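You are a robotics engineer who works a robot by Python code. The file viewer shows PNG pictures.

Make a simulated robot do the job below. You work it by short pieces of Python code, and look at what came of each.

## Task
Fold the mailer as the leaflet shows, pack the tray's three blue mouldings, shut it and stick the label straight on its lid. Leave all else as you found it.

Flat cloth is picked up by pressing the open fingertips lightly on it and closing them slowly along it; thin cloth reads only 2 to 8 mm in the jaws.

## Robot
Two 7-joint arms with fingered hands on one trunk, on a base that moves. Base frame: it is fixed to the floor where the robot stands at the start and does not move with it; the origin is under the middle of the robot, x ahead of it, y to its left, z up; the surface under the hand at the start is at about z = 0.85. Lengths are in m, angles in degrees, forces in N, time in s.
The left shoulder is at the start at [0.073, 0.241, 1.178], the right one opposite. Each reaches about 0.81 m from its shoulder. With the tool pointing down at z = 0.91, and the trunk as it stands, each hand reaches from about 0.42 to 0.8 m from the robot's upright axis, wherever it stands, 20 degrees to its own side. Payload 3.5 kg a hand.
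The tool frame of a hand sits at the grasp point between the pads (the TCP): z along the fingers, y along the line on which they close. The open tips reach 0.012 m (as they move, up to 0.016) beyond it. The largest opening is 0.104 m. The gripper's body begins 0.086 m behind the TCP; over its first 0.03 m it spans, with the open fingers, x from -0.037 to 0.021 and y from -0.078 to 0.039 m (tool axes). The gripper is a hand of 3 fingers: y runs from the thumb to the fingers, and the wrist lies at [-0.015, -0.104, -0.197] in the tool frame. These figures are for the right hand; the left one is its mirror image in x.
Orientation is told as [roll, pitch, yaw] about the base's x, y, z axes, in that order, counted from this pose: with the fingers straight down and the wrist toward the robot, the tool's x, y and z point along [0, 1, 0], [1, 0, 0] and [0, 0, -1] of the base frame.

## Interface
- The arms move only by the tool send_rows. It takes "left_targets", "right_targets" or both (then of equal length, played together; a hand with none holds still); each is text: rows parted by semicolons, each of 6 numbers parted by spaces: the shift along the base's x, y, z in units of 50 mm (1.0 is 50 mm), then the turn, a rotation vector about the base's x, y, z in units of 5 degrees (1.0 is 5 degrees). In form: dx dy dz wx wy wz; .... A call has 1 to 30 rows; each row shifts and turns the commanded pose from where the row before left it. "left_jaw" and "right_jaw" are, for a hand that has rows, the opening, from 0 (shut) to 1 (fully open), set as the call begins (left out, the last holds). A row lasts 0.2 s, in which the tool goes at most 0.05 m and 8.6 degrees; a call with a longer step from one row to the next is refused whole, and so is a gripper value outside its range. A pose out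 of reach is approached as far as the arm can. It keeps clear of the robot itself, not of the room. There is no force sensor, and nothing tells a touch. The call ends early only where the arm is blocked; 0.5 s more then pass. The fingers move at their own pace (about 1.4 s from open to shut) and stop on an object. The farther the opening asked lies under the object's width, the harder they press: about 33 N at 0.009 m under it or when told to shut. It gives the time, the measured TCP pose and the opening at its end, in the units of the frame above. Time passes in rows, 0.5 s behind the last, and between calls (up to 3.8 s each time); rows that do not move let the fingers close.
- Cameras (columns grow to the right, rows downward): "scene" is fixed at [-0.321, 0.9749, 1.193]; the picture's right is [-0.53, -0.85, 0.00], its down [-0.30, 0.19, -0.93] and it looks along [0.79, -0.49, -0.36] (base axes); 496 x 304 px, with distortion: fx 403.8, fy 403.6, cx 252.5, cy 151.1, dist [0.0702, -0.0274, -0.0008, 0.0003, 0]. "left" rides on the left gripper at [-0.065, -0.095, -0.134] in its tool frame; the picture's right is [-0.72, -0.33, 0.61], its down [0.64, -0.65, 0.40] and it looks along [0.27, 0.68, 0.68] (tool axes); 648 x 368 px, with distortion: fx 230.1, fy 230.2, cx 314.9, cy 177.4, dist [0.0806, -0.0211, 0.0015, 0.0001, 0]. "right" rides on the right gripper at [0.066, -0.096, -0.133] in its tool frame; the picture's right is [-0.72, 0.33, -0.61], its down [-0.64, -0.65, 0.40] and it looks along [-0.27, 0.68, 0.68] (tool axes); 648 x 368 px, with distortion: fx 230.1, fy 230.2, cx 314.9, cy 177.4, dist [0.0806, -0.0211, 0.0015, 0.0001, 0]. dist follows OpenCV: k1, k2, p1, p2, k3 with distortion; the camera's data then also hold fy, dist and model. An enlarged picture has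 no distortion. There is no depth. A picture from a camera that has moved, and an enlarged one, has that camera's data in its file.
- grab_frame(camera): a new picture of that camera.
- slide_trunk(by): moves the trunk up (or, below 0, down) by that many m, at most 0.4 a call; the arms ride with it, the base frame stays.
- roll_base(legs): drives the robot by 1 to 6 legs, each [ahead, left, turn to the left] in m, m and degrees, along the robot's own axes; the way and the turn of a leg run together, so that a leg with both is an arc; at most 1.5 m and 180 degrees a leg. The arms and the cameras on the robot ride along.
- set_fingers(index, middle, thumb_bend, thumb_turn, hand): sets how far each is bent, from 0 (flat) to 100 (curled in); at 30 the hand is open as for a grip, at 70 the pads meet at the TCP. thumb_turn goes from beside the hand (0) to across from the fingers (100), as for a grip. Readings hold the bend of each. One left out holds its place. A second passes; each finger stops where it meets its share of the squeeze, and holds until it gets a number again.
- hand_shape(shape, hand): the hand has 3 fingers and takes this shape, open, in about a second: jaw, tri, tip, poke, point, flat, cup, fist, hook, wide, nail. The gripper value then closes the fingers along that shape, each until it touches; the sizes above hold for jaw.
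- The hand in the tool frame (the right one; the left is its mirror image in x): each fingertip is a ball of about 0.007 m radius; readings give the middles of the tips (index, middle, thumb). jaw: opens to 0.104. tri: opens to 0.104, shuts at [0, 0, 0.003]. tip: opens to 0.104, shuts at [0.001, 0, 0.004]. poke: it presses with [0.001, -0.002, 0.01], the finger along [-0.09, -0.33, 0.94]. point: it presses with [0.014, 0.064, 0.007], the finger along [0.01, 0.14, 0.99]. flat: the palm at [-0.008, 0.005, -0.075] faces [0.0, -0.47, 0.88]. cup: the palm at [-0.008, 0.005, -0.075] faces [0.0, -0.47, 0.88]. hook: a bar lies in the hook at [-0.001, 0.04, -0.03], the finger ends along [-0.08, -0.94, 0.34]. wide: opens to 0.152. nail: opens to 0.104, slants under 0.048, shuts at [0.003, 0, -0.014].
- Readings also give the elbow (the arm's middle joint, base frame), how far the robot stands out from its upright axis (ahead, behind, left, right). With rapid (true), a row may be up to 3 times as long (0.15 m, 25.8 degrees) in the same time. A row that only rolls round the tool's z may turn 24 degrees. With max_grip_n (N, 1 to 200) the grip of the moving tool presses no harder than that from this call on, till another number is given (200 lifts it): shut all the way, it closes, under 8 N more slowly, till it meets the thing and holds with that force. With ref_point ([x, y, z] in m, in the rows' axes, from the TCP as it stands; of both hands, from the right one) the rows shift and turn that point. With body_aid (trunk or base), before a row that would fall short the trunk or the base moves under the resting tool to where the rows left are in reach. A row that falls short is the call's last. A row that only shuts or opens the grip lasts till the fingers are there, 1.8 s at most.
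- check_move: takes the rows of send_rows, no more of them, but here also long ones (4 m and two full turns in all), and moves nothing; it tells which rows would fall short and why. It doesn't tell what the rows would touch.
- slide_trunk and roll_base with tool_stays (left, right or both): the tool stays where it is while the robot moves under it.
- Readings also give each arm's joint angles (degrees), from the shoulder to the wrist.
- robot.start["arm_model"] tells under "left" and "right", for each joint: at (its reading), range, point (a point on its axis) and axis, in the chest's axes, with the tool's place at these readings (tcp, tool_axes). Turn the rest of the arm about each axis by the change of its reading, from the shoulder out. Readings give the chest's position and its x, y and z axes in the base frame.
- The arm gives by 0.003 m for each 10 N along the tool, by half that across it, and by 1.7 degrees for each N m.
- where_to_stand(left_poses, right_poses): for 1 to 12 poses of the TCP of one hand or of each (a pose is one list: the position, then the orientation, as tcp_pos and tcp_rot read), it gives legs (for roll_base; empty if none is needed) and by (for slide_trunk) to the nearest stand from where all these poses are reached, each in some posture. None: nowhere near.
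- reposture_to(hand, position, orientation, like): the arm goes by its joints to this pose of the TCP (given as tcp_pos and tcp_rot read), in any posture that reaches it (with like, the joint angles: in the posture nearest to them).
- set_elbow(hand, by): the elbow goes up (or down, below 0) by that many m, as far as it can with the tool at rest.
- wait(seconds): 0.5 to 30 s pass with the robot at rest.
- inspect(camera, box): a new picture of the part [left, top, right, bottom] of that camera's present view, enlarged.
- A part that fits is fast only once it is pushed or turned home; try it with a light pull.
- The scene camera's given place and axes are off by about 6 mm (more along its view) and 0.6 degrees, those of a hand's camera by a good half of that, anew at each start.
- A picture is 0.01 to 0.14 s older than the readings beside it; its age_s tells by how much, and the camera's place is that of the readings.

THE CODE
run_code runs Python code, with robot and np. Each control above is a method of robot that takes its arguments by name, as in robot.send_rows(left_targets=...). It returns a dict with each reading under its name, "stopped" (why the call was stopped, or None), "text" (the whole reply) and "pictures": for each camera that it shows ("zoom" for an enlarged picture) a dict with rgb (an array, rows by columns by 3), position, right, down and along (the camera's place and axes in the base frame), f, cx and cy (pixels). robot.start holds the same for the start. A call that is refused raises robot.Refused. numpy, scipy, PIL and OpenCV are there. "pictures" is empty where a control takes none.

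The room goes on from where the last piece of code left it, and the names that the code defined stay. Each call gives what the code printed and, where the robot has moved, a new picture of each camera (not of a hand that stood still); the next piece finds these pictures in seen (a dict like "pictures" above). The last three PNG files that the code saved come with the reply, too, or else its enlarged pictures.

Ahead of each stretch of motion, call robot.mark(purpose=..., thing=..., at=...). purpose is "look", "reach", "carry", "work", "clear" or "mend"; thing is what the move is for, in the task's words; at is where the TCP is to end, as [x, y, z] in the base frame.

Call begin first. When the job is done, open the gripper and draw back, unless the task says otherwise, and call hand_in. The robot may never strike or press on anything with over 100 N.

Request:
begin()

```text
The code runs in /workdir/runs/start0.
t: 0.0
left_tcp_pos: [0.3376, 0.42, 1.0418]
left_tcp_rot: [0.0, 0.0, 0.0]
left_finger_gap: 0.1038
left_shape: jaw
left_bend: [30.0, 30.0, 30.0, 97.0]
left_fingertips: [[-0.0055, 0.0576, 0.0035], [0.0114, 0.0588, 0.0042], [0.0001, -0.0593, 0.0018]]
left_joint angles: [-3.2, 56.6, 52.0, 138.7, 74.3, -104.7, 20.6]
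left_elbow: [0.0615, 0.5056, 1.0305]
right_tcp_pos: [0.4728, 0.0306, 1.0421]
right_tcp_rot: [0.1, 0.0, 0.0]
right_finger_gap: 0.1034
right_shape: jaw
right_bend: [30.0, 30.0, 30.0, 97.0]
right_fingertips: [[0.0064, 0.0578, 0.0038], [-0.0108, 0.0588, 0.0034], [-0.0005, -0.0589, 0.0023]]
right_joint angles: [94.4, 7.6, -74.4, 106.0, -128.4, 107.1, -93.4]
right_elbow: [0.376, -0.2521, 1.1636]
trunk travel left (down, up): [-0.275, 0.479]
robot x, y, heading: [-0.0018, 0.0011, 0.1]
stands out: [0.548, 0.24, 0.575, 0.315]
chest position: [0.054, -0.0004, 1.1808]
chest axes: [[0.989, 0.0, -0.1482], [0.0, 1.0, 0.0], [0.1482, 0.0, 0.989]]
at 0 s; pictures: scene, right, left
```

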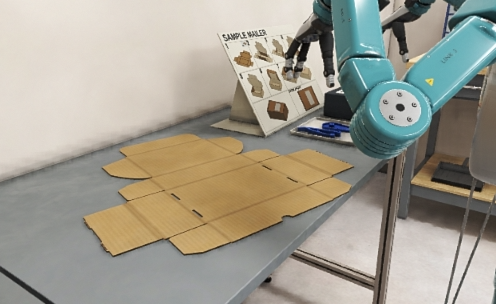

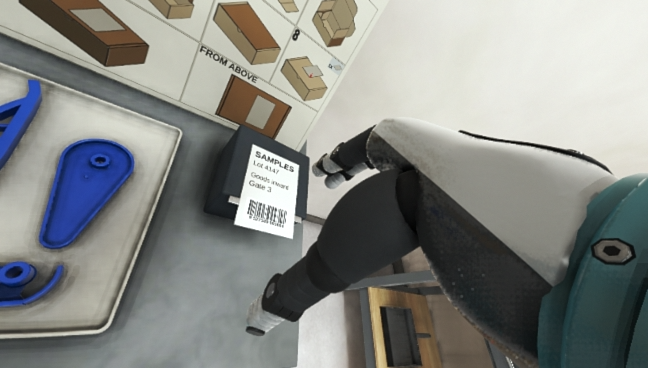

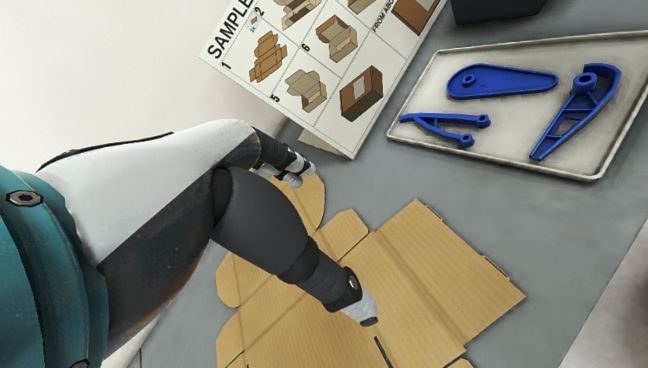

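```python
from PIL import Image
import cv2, json
print(robot.start.keys())
for k,v in robot.start['pictures'].items():
    print(k,{a:(b if a!='rgb' else b.shape) for a,b in v.items()})
print(robot.start['arm_model'])
r=robot.inspect(camera='scene',box=[215,15,335,140])
print(r['text'])
print({a:(b if a!='rgb' else b.shape) for a,b in r['pictures']['zoom'].items()})
r=robot.inspect(camera='left',box=[190,0,450,165])
r=robot.inspect(camera='right',box=[130,0,400,150])
```

```text
dict_keys(['stopped', 'text', 't', 'left_tcp_pos', 'left_tcp_rot', 'left_finger_gap', 'left_shape', 'left_bend', 'left_fingertips', 'left_joint angles', 'left_elbow', 'right_tcp_pos', 'right_tcp_rot', 'right_finger_gap', 'right_shape', 'right_bend', 'right_fingertips', 'right_joint angles', 'right_elbow', 'trunk travel left (down, up)', 'robot x, y, heading', 'stands out', 'chest position', 'chest axes', 'pictures', 'arm_model'])
scene {'position': array([-0.321 ,  0.9749,  1.193 ]), 'right': array([-0.5266, -0.8501,  0.    ]), 'down': array([-0.3027,  0.1875, -0.9345]), 'along': array([ 0.7944, -0.4921, -0.356 ]), 'f': 403.8, 'cx': 252.5, 'cy': 151.1, 'fy': 403.6, 'dist': array([ 0.0702, -0.0274, -0.0008,  0.0003,  0.    ]), 'model': 'radial', 'age_s': 0.084, 'rgb': (304, 496, 3)}
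right {'position': array([0.3769, 0.0949, 1.1747]), 'right': array([ 0.3253, -0.7202,  0.6128]), 'down': array([-0.6529, -0.6398, -0.4054]), 'along': array([ 0.684 , -0.2682, -0.6784]), 'f': 230.1, 'cx': 314.9, 'cy': 177.4, 'fy': 230.2, 'dist': array([ 0.0806, -0.0211,  0.0015,  0.0001,  0.    ]), 'model': 'radial', 'age_s': 0.039, 'rgb': (368, 648, 3)}
left {'position': array([0.243 , 0.3547, 1.1757]), 'right': array([-0.3264, -0.7191, -0.6135]), 'down': array([-0.6524,  0.641 , -0.4044]), 'along': array([ 0.684 ,  0.2683, -0.6784]), 'f': 230.1, 'cx': 314.9, 'cy': 177.4, 'fy': 230.2, 'dist': array([ 0.0806, -0.0211,  0.0015,  0.0001,  0.    ]), 'model': 'radial', 'age_s': 0.03, 'rgb': (368, 648, 3)}
{'left': {'at': [-3.2, 56.63, 51.96, 138.66, 74.34, -104.66, 20.64], 'range': [[-66.0, 170.0], [-23.0, 147.0], [-147.0, 147.0], [2.0, 144.0], [-164.0, 164.0], [-115.0, 115.0], [-172.0, 172.0]], 'point': [[0.02, 0.1735, 0.0], [0.02, 0.2405, 0.0], [0.0172, 0.3161, -0.0497], [0.0295, 0.5048, -0.1477], [0.0834, 0.4997, -0.0714], [0.1693, 0.4352, 0.0845], [0.2085, 0.4351, 0.0459]], 'axis': [[0.0, -1.0, 0.0], [0.9984, 0.0, -0.0559], [0.0307, -0.8352, 0.5491], [0.7576, -0.3389, -0.5578], [-0.4538, 0.3408, -0.8234], [-0.2472, -0.9358, -0.2512], [-0.7135, 0.0004, 0.7007]], 'slides': [False, False, False, False, False, False, False], 'tcp': [0.3018, 0.42, -0.0951], 'tool_axes': [[0.0003, 1.0, -0.0003], [0.989, -0.0002, 0.1481], [0.1481, -0.0004, -0.989]]}, 'right': {'at': [94.39, 7.61, -74.41, 106.0, -128.42, 107.09, -93.37], 'range': [[-66.0, 170.0], [-23.0, 147.0], [-147.0, 147.0], [2.0, 144.0], [-164.0, 164.0], [-115.0, 115.0], [-172.0, 172.0]], 'point': [[0.02, -0.1735, 0.0], [0.02, -0.2405, 0.0], [0.1094, -0.2525, 0.0069], [0.3211, -0.253, 0.0309], [0.3341, -0.1641, 0.0571], [0.3019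, 0.0165, 0.1037], [0.3412, 0.0165, 0.0651]], 'axis': [[0.0, -1.0, 0.0], [0.0765, 0.0, -0.9971], [0.9883, -0.1324, 0.0759], [-0.1092, -0.2664, 0.9576], [-0.17, 0.9542, 0.2461], [-0.6995, 0.0591, -0.7122], [0.7135, -0.0002, -0.7007]], 'slides': [False, False, False, False, False, False, False], 'tcp': [0.4345, 0.0316, -0.0759], 'tool_axes': [[0.0003, 1.0, 0.0001], [0.989, -0.0004, 0.1481], [0.1481, 0.0, -0.989]]}}
2.46 times; it has an f, cx and cy of its own
{'position': array([-0.321 ,  0.9749,  1.193 ]), 'right': array([-0.5266, -0.8501,  0.    ]), 'down': array([-0.3027,  0.1875, -0.9345]), 'along': array([ 0.7944, -0.4921, -0.356 ]), 'f': 994.4, 'cx': 192.8, 'cy': 332.4, 'age_s': 0.084, 'rgb': (305, 496, 3)}
at 0 s; pictures: 002_zoom.png, 003_zoom.png, 004_zoom.png
```

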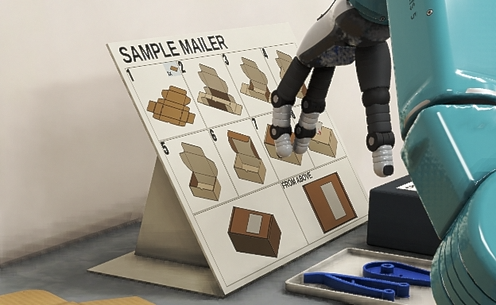

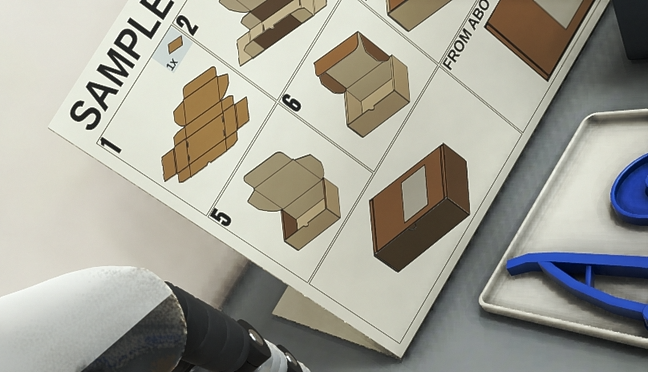

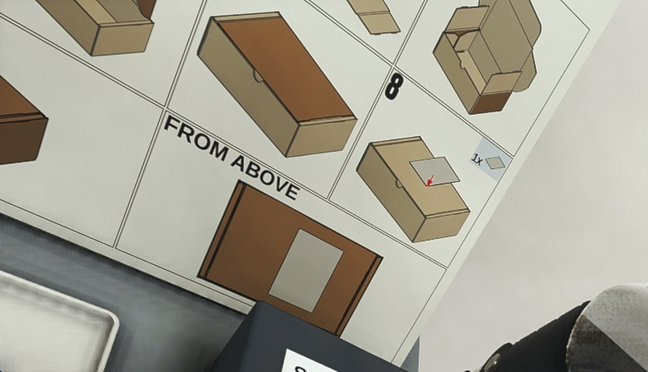

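```python
import os
def zoom(cam,box):
    r=robot.inspect(camera=cam,box=box)
    return r['pictures']['zoom']
def save(name,img,s=1):
    im=Image.fromarray(np.asarray(img).astype(np.uint8))
    if s!=1: im=im.resize((int(im.width*s),int(im.height*s)),Image.LANCZOS)
    im.save(name)
def proj(p,P):
    P=np.atleast_2d(np.asarray(P,float))-p['position']
    x=P@p['right'];y=P@p['down'];z=P@p['along']
    x=x/z;y=y/z
    if 'dist' in p and p['dist'] is not None:
        k1,k2,p1,p2,k3=p['dist'];r2=x*x+y*y
        rad=1+k1*r2+k2*r2*r2+k3*r2**3
        x,y=x*rad+2*p1*x*y+p2*(r2+2*x*x),y*rad+p1*(r2+2*y*y)+2*p2*x*y
    return np.stack([p['f']*x+p['cx'],p.get('fy',p['f'])*y+p['cy']],-1)
def ray(p,uv):
    uv=np.atleast_2d(np.asarray(uv,float))
    K=np.array([[p['f'],0,p['cx']],[0,p.get('fy',p['f']),p['cy']],[0,0,1]])
    d=np.array(p['dist'],float) if 'dist' in p else np.zeros(5)
    n=cv2.undistortPointsIter(uv.reshape(-1,1,2),K,d,None,None,(3,100,1e-9)).reshape(-1,2)
    D=n[:,:1]*p['right']+n[:,1:]*p['down']+p['along']
    return D/np.linalg.norm(D,axis=1,keepdims=True)
def onz(p,uv,z):
    D=ray(p,uv);t=(z-p['position'][2])/D[:,2]
    return p['position']+D*t[:,None]
def tri(obs):
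    A=np.zeros((3,3));b=np.zeros(3)
    for p,uv in obs:
        d=ray(p,uv)[0];M=np.eye(3)-np.outer(d,d);A+=M;b+=M@p['position']
    X=np.linalg.solve(A,b)
    return X,[np.round(proj(p,X)[0]-np.array(uv),1) for p,uv in obs]
def ortho(p,x0,x1,y0,y1,z,res=0.001):
    xs=np.arange(x1,x0,-res);ys=np.arange(y1,y0,-res)
    X,Y=np.meshgrid(xs,ys,indexing='ij')
    P=np.stack([X,Y,np.full_like(X,z)],-1).reshape(-1,3)
    uv=proj(p,P).reshape(X.shape+(2,)).astype(np.float32)
    zz=((P-p['position'])@p['along']).reshape(X.shape)
    Q=P-p['position']; rr=np.hypot(Q@p['right'],Q@p['down']).reshape(X.shape)/np.maximum(zz,1e-6)
    uv[(zz<=0)|(rr>1.75)]=-10
    return cv2.remap(p['rgb'],uv[...,0],uv[...,1],cv2.INTER_CUBIC)
def grid(img,x1,y1,res,step=0.05):
    img=img.copy();H,W=img.shape[:2]
    for x in np.arange(np.floor(x1/step)*step,x1-H*res,-step):
        r=int(round((x1-x)/res));cv2.line(img,(0,r),(W,r),(255,255,0),1) if False else None
        cv2.putText(img,'%.2f'%x,(2,r+4),0,0.4,(255,0,0),1)
        for y in np.arange(np.floor(y1/step)*step,y1-W*res,-step):
            c=int(round((y1-y)/res));cv2.drawMarker(img,(c,r),(255,0,0),cv2.MARKER_CROSS,5,1)
    for y in np.arange(np.floor(y1/step)*step,y1-W*res,-step):
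        c=int(round((y1-y)/res));cv2.putText(img,'%.2f'%y,(c-14,12),0,0.4,(255,0,0),1)
    return img
S0=robot.start['pictures']
zs=[zoom('scene',b) for b in ([220,30,302,80],[230,60,312,110],[270,35,352,85],[250,85,332,135])]
im=np.vstack([np.hstack([zs[0]['rgb'][:300,:490],zs[2]['rgb'][:300,:490]]),np.hstack([zs[1]['rgb'][:300,:490],zs[3]['rgb'][:300,:490]])])
save('a.png',im,1.5)
zl=[zoom('left',b) for b in ([225,25,333,86],[270,0,378,61],[260,55,368,116],[310,55,418,130])]
im=np.vstack([np.hstack([zl[0]['rgb'][:360,:640],zl[1]['rgb'][:360,:640]]),np.hstack([zl[2]['rgb'][:360,:640],zl[3]['rgb'][:360,:640]])])
save('b.png',im)
zr=[zoom('right',b) for b in ([280,0,388,61],[260,45,368,106],[195,0,303,70],[205,70,313,140])]
im=np.vstack([np.hstack([zr[0]['rgb'][:360,:640],zr[1]['rgb'][:360,:640]]),np.hstack([zr[2]['rgb'][:360,:640],zr[3]['rgb'][:360,:640]])])
save('c.png',im)
```

```text
at 0 s; pictures: a.png, b.png, c.png
```

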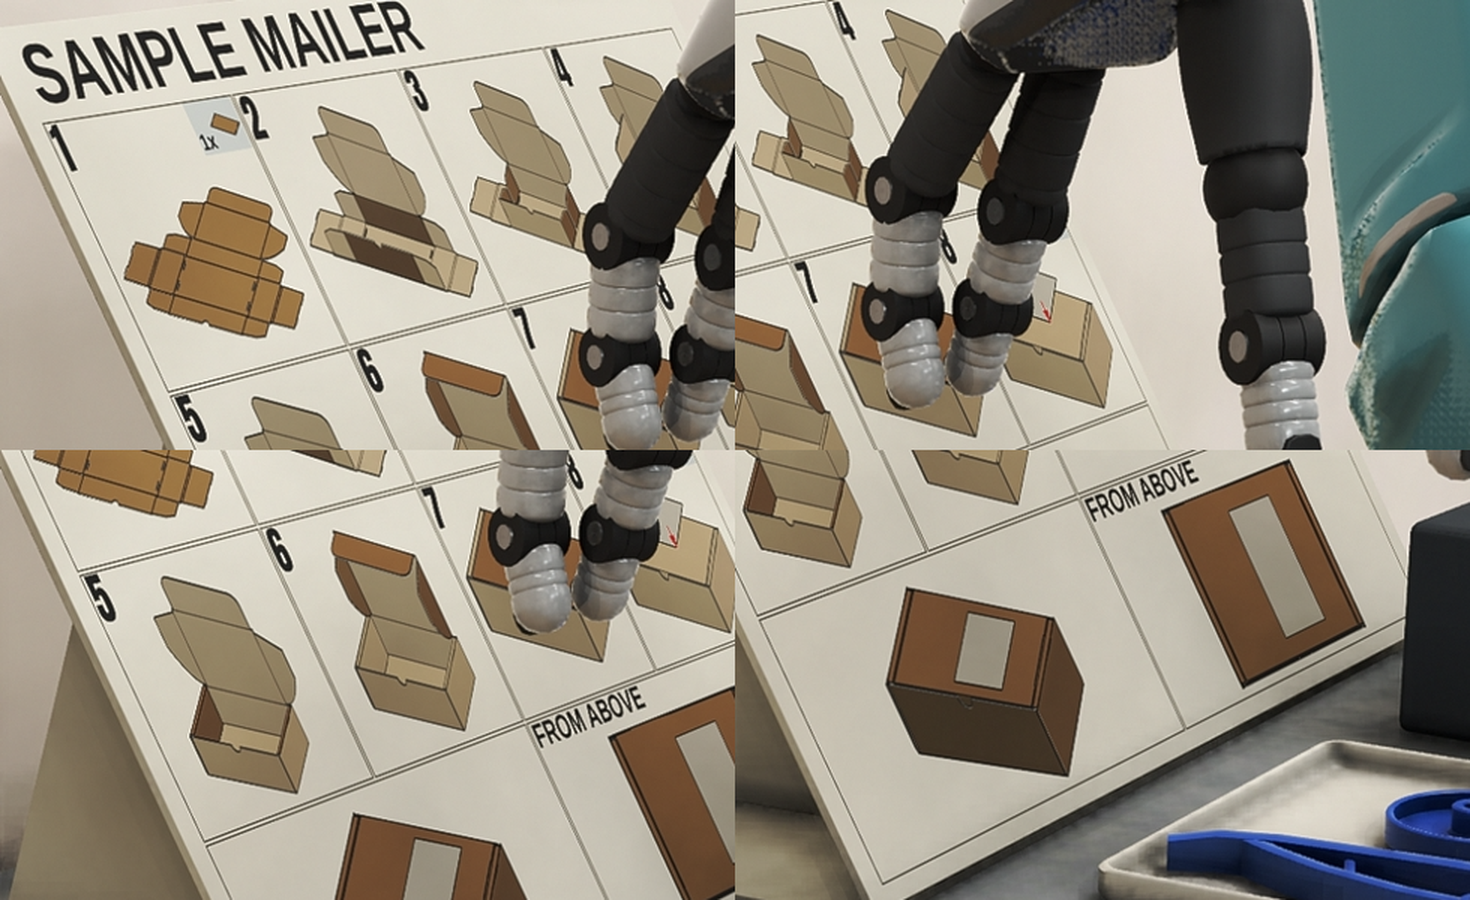

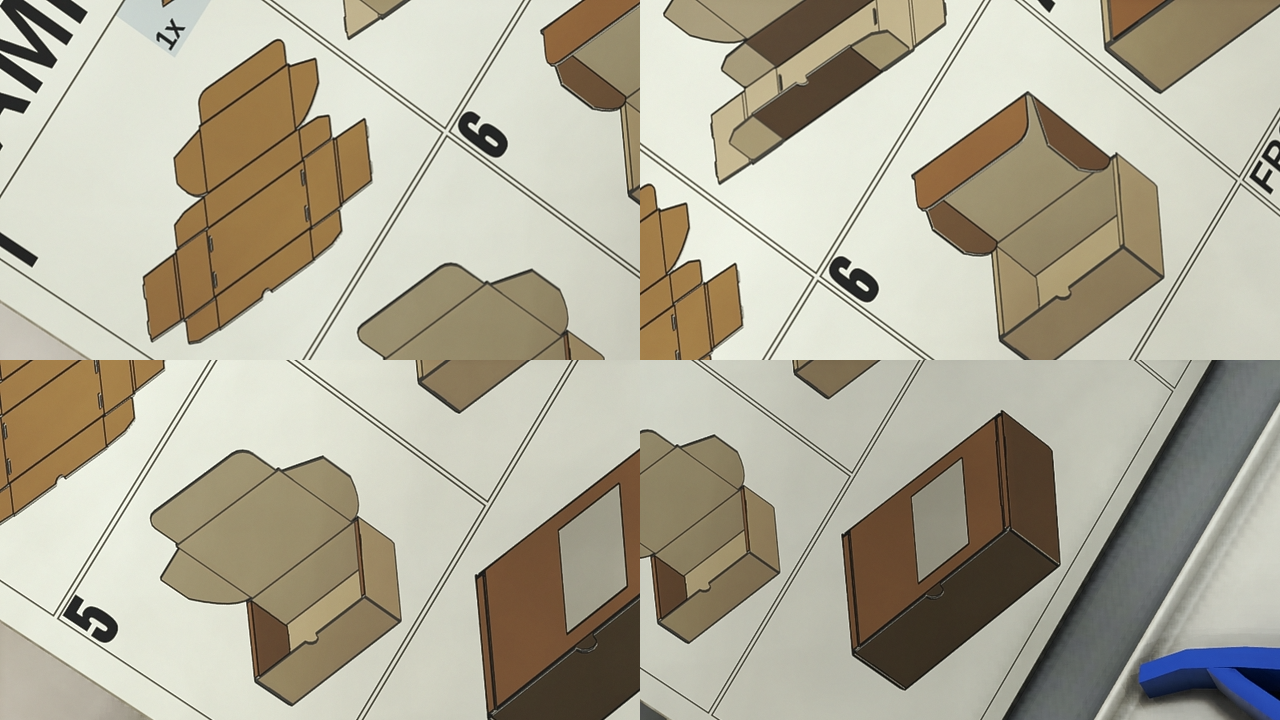

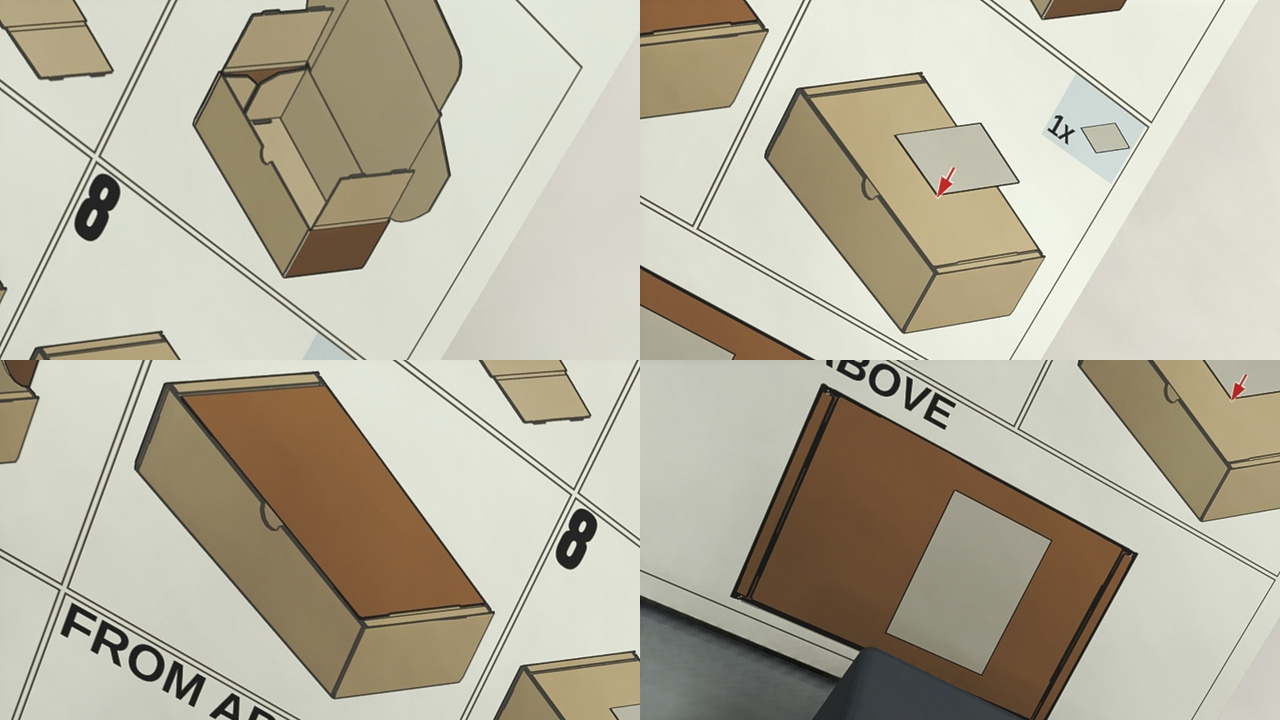

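```python
ZS=[zoom('scene',b) for b in ([75,125,225,217],[75,170,225,262],[200,125,360,222],[180,170,330,262])]
im=np.vstack([np.hstack([ZS[0]['rgb'][:300,:490],ZS[2]['rgb'][:300,:490]]),np.hstack([ZS[1]['rgb'][:300,:490],ZS[3]['rgb'][:300,:490]])])
save('a.png',im,1.6)
o1=ortho(S0['scene'],0.1,0.9,-0.2,0.95,0.85,0.001)
save('b.png',grid(o1,0.9,0.95,0.001))
o2=ortho(S0['left'],0.1,0.9,-0.2,0.95,0.85,0.001)
save('c.png',grid(o2,0.9,0.95,0.001))
```

```text
at 0 s; pictures: a.png, b.png, c.png
```

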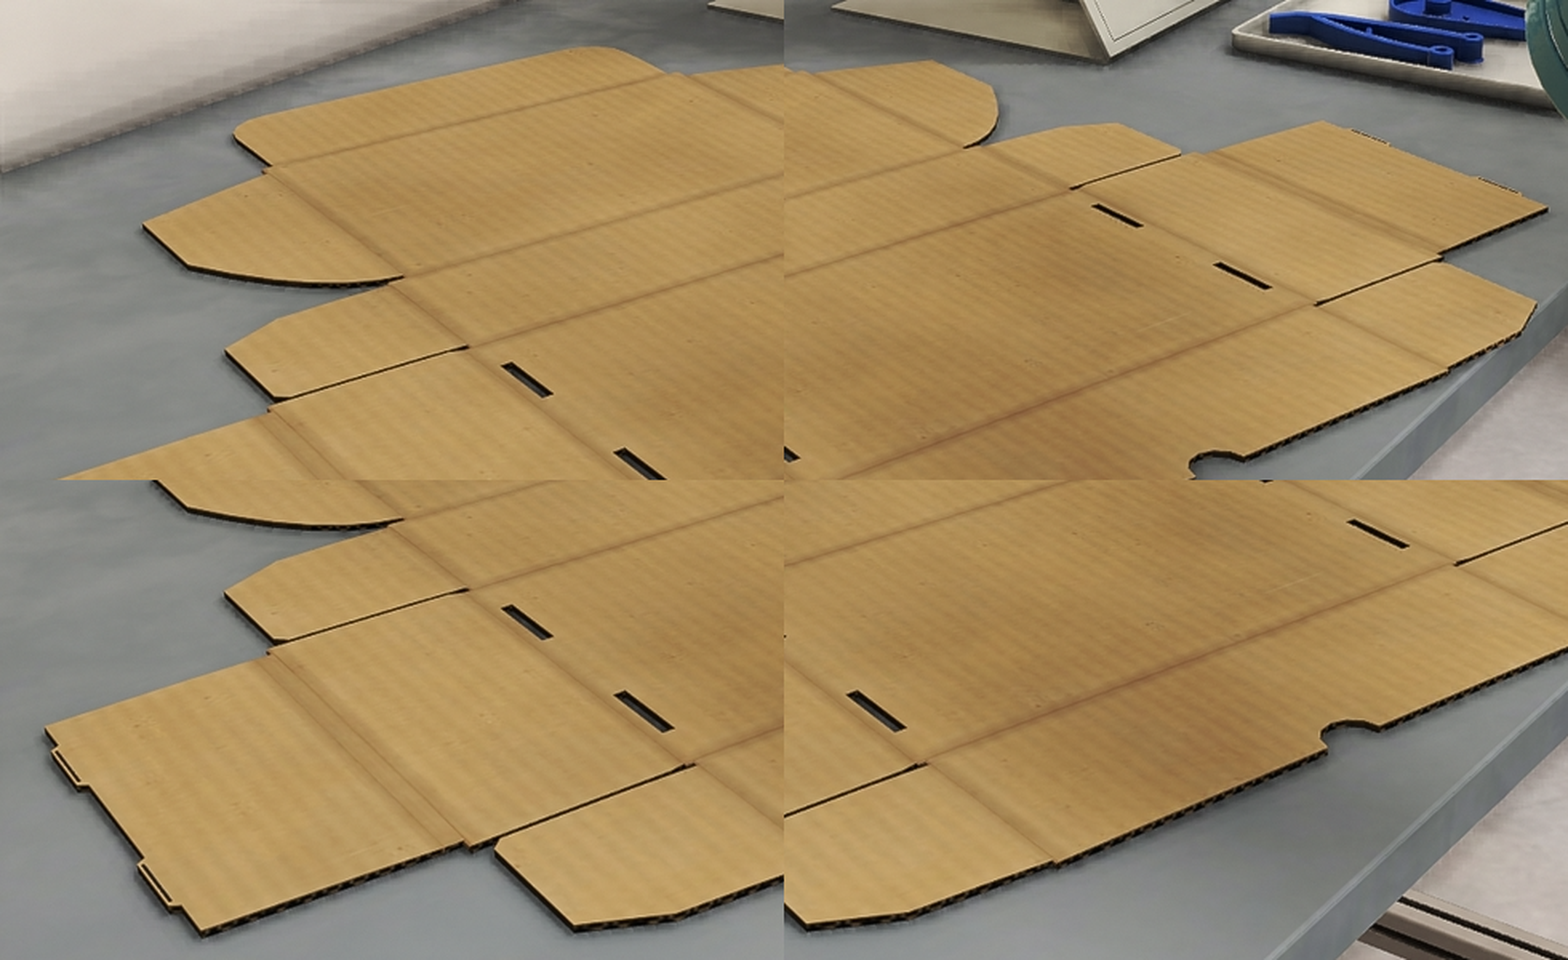

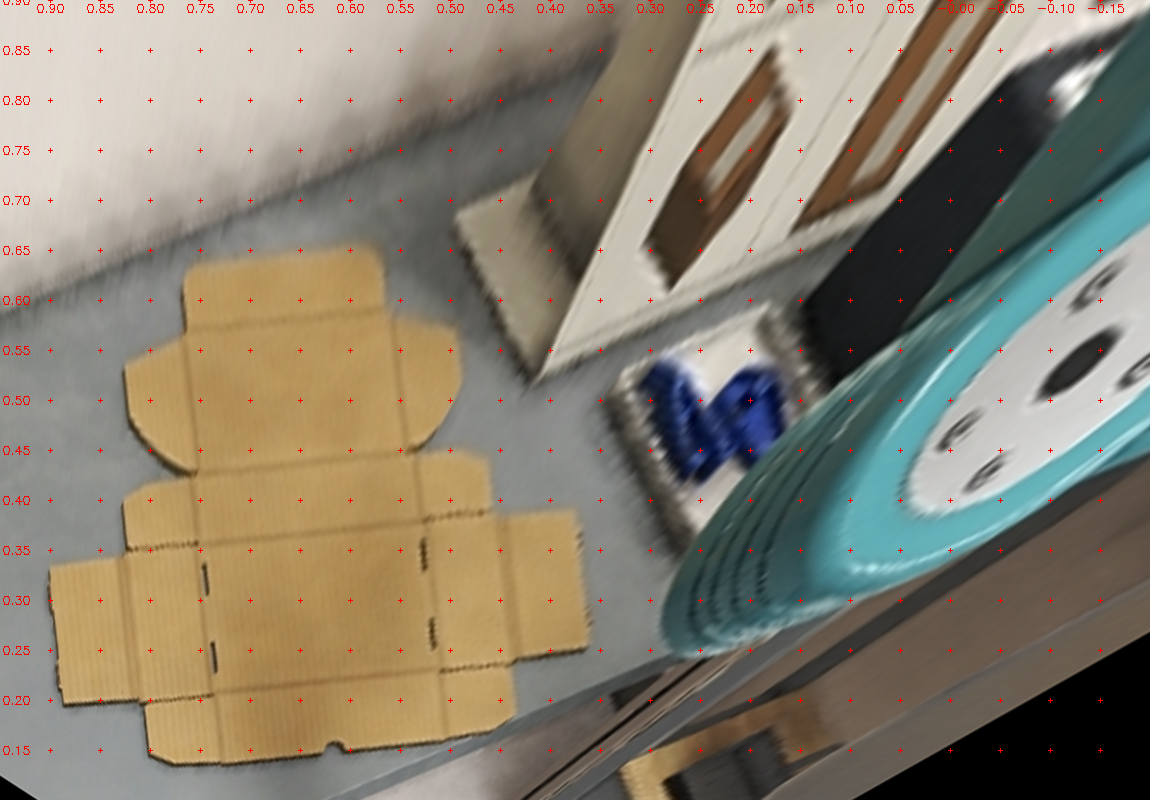

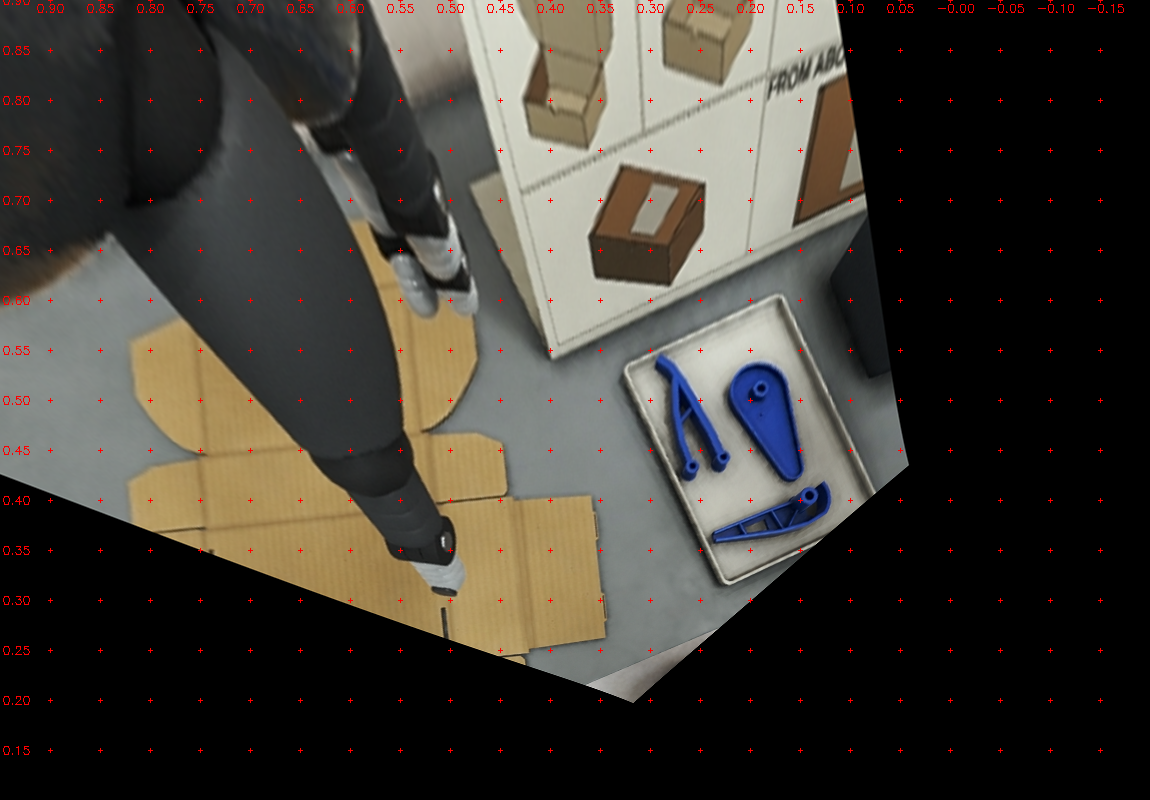

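```python
za=[zoom('scene',[276,58,316,88]),zoom('scene',[310,62,350,92]),zoom('scene',[330,150,496,304]),zoom('scene',[300,70,400,150])]
im=np.vstack([np.hstack([za[0]['rgb'][:300,:490],za[1]['rgb'][:300,:490]]),np.hstack([za[2]['rgb'][:300,:490],za[3]['rgb'][:300,:490]])])
save('a.png',im,1.5)
zl=[zoom('left',[315,270,423,331]),zoom('left',[245,135,353,196]),zoom('right',[215,280,323,341]),zoom('right',[285,135,393,196])]
im=np.vstack([np.hstack([zl[0]['rgb'][:360,:640],zl[1]['rgb'][:360,:640]]),np.hstack([zl[2]['rgb'][:360,:640],zl[3]['rgb'][:360,:640]])])
save('b.png',im)
zd=zoom('right',[185,120,335,250]);zt=zoom('left',[385,25,645,190]);zt2=zoom('right',[0,60,200,340]);zf=zoom('right',[290,200,648,368])
def tile(zs,W=640,H=360):
    ims=[cv2.resize(z['rgb'] if isinstance(z,dict) else z,(W,H),interpolation=cv2.INTER_CUBIC) for z in zs]
    if len(ims)%2: ims.append(np.zeros_like(ims[0]))
    return np.vstack([np.hstack(ims[i:i+2]) for i in range(0,len(ims),2)])
save('c.png',tile([zd,zt,zt2,zf]))
```

```text
at 0 s; pictures: a.png, b.png, c.png
```

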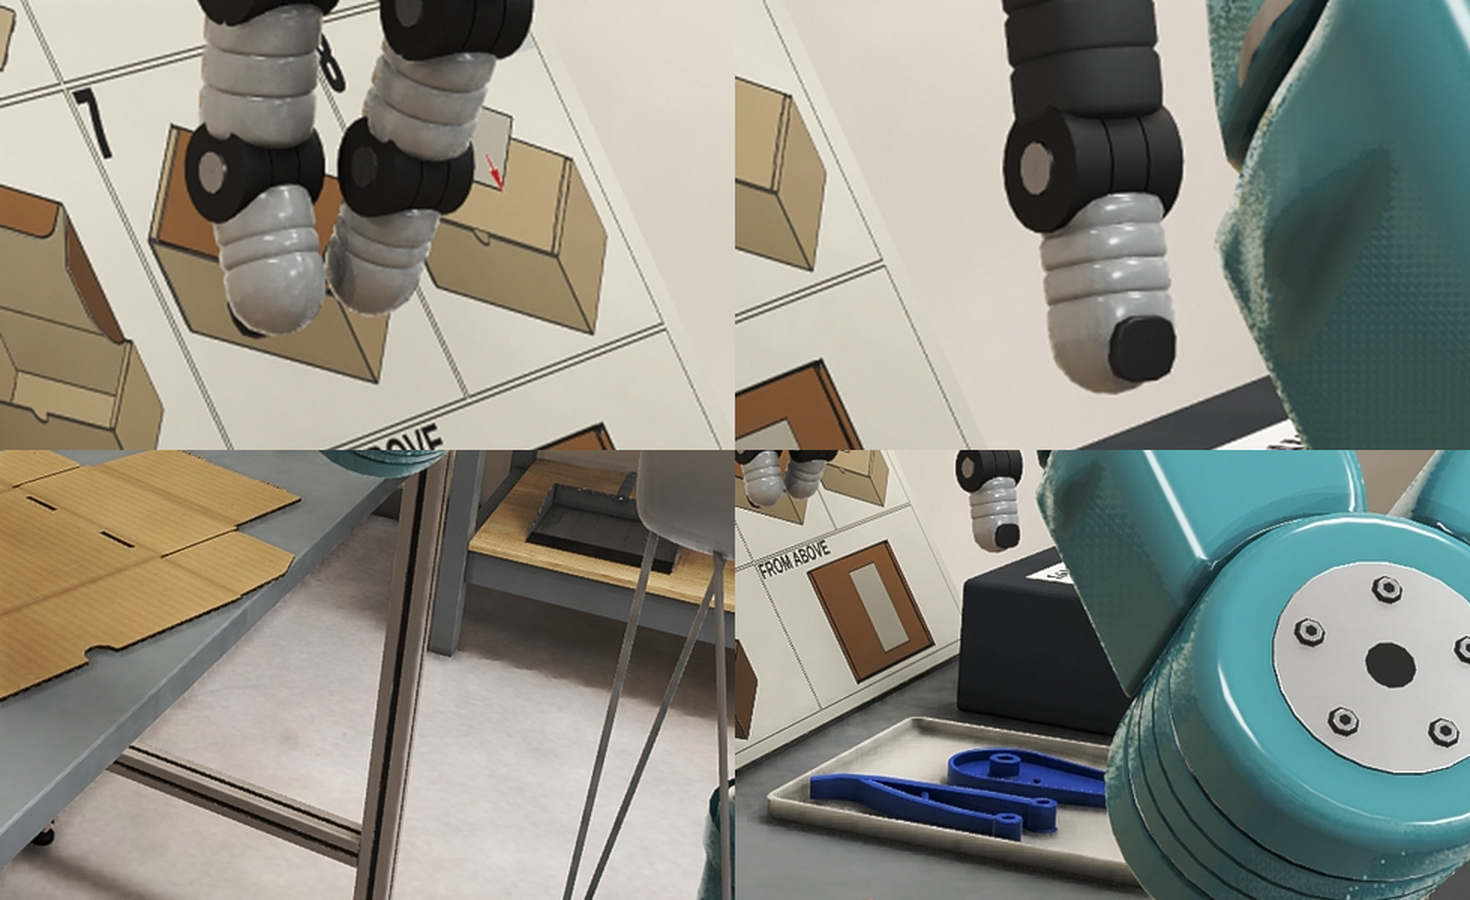

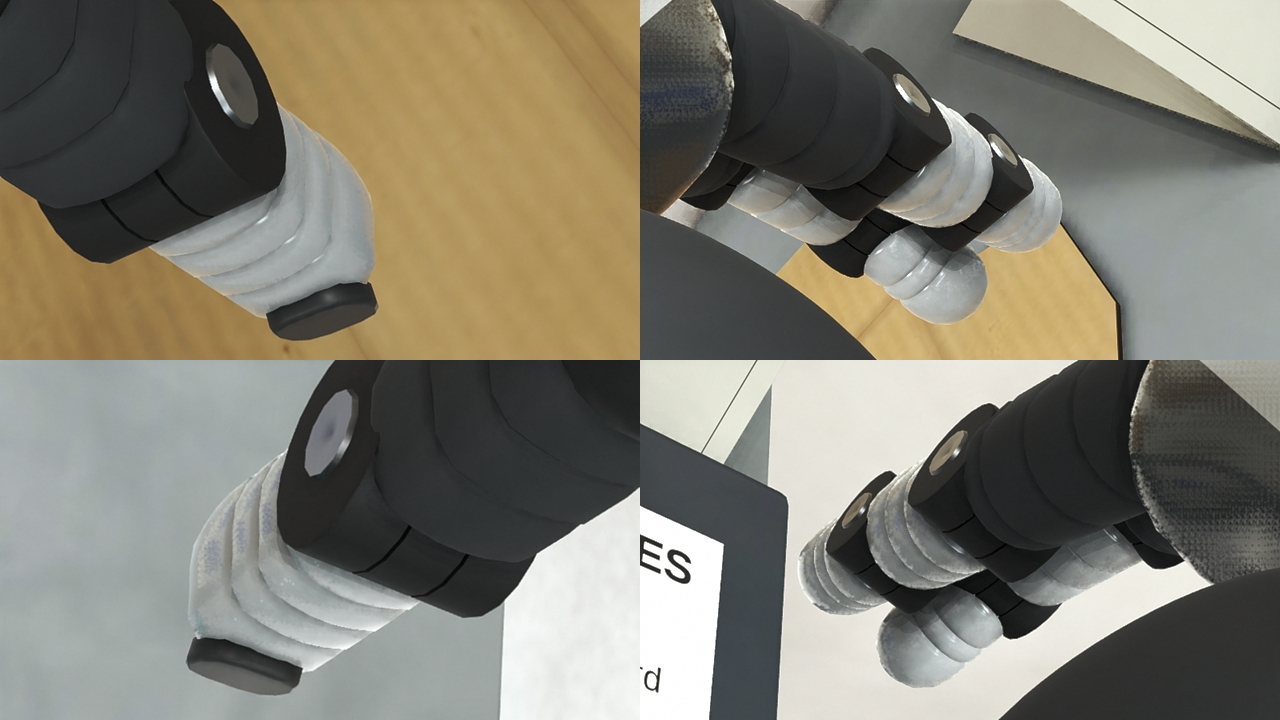

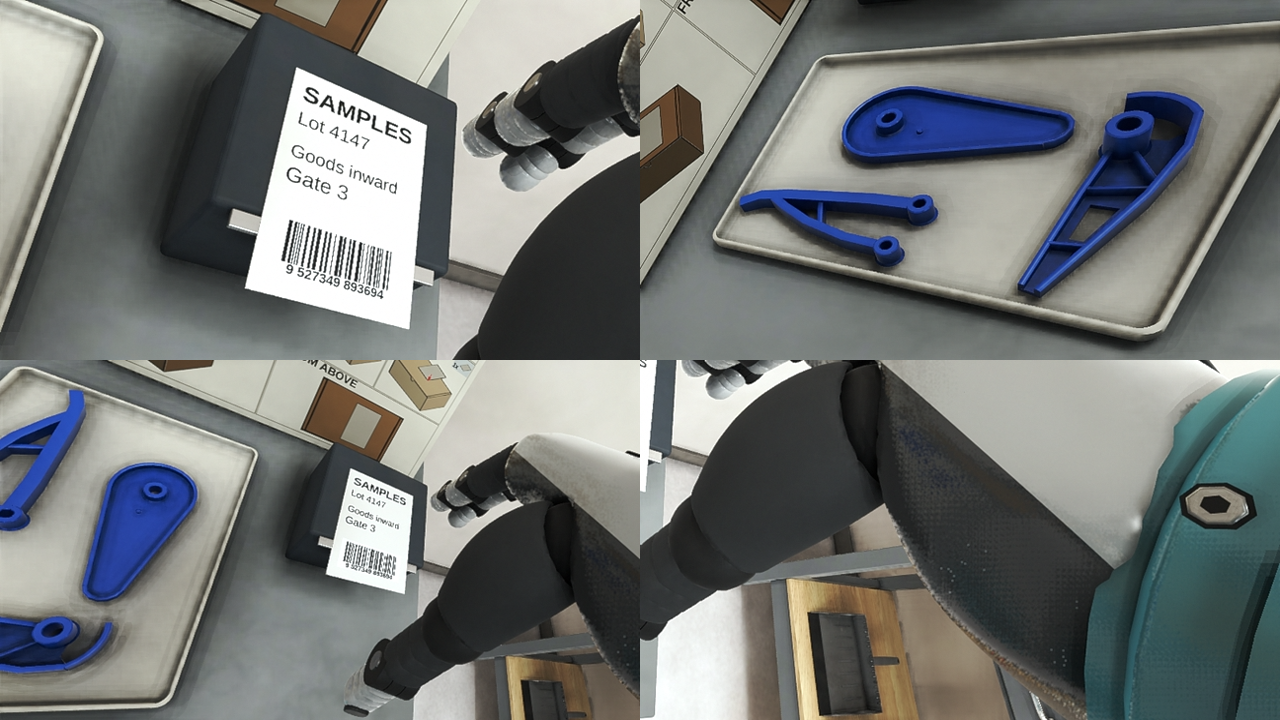

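```python
za=[zoom('scene',[380,100,496,200]),zoom('scene',[380,200,496,304]),zoom('scene',[380,0,496,100]),zoom('scene',[0,200,170,304])]
save('a.png',tile(za,744,456))
save('b.png',S0['scene']['rgb'],3)
save('c.png',np.vstack([S0['left']['rgb'],S0['right']['rgb']]),2)
```

```text
at 0 s; pictures: a.png, b.png, c.png
```

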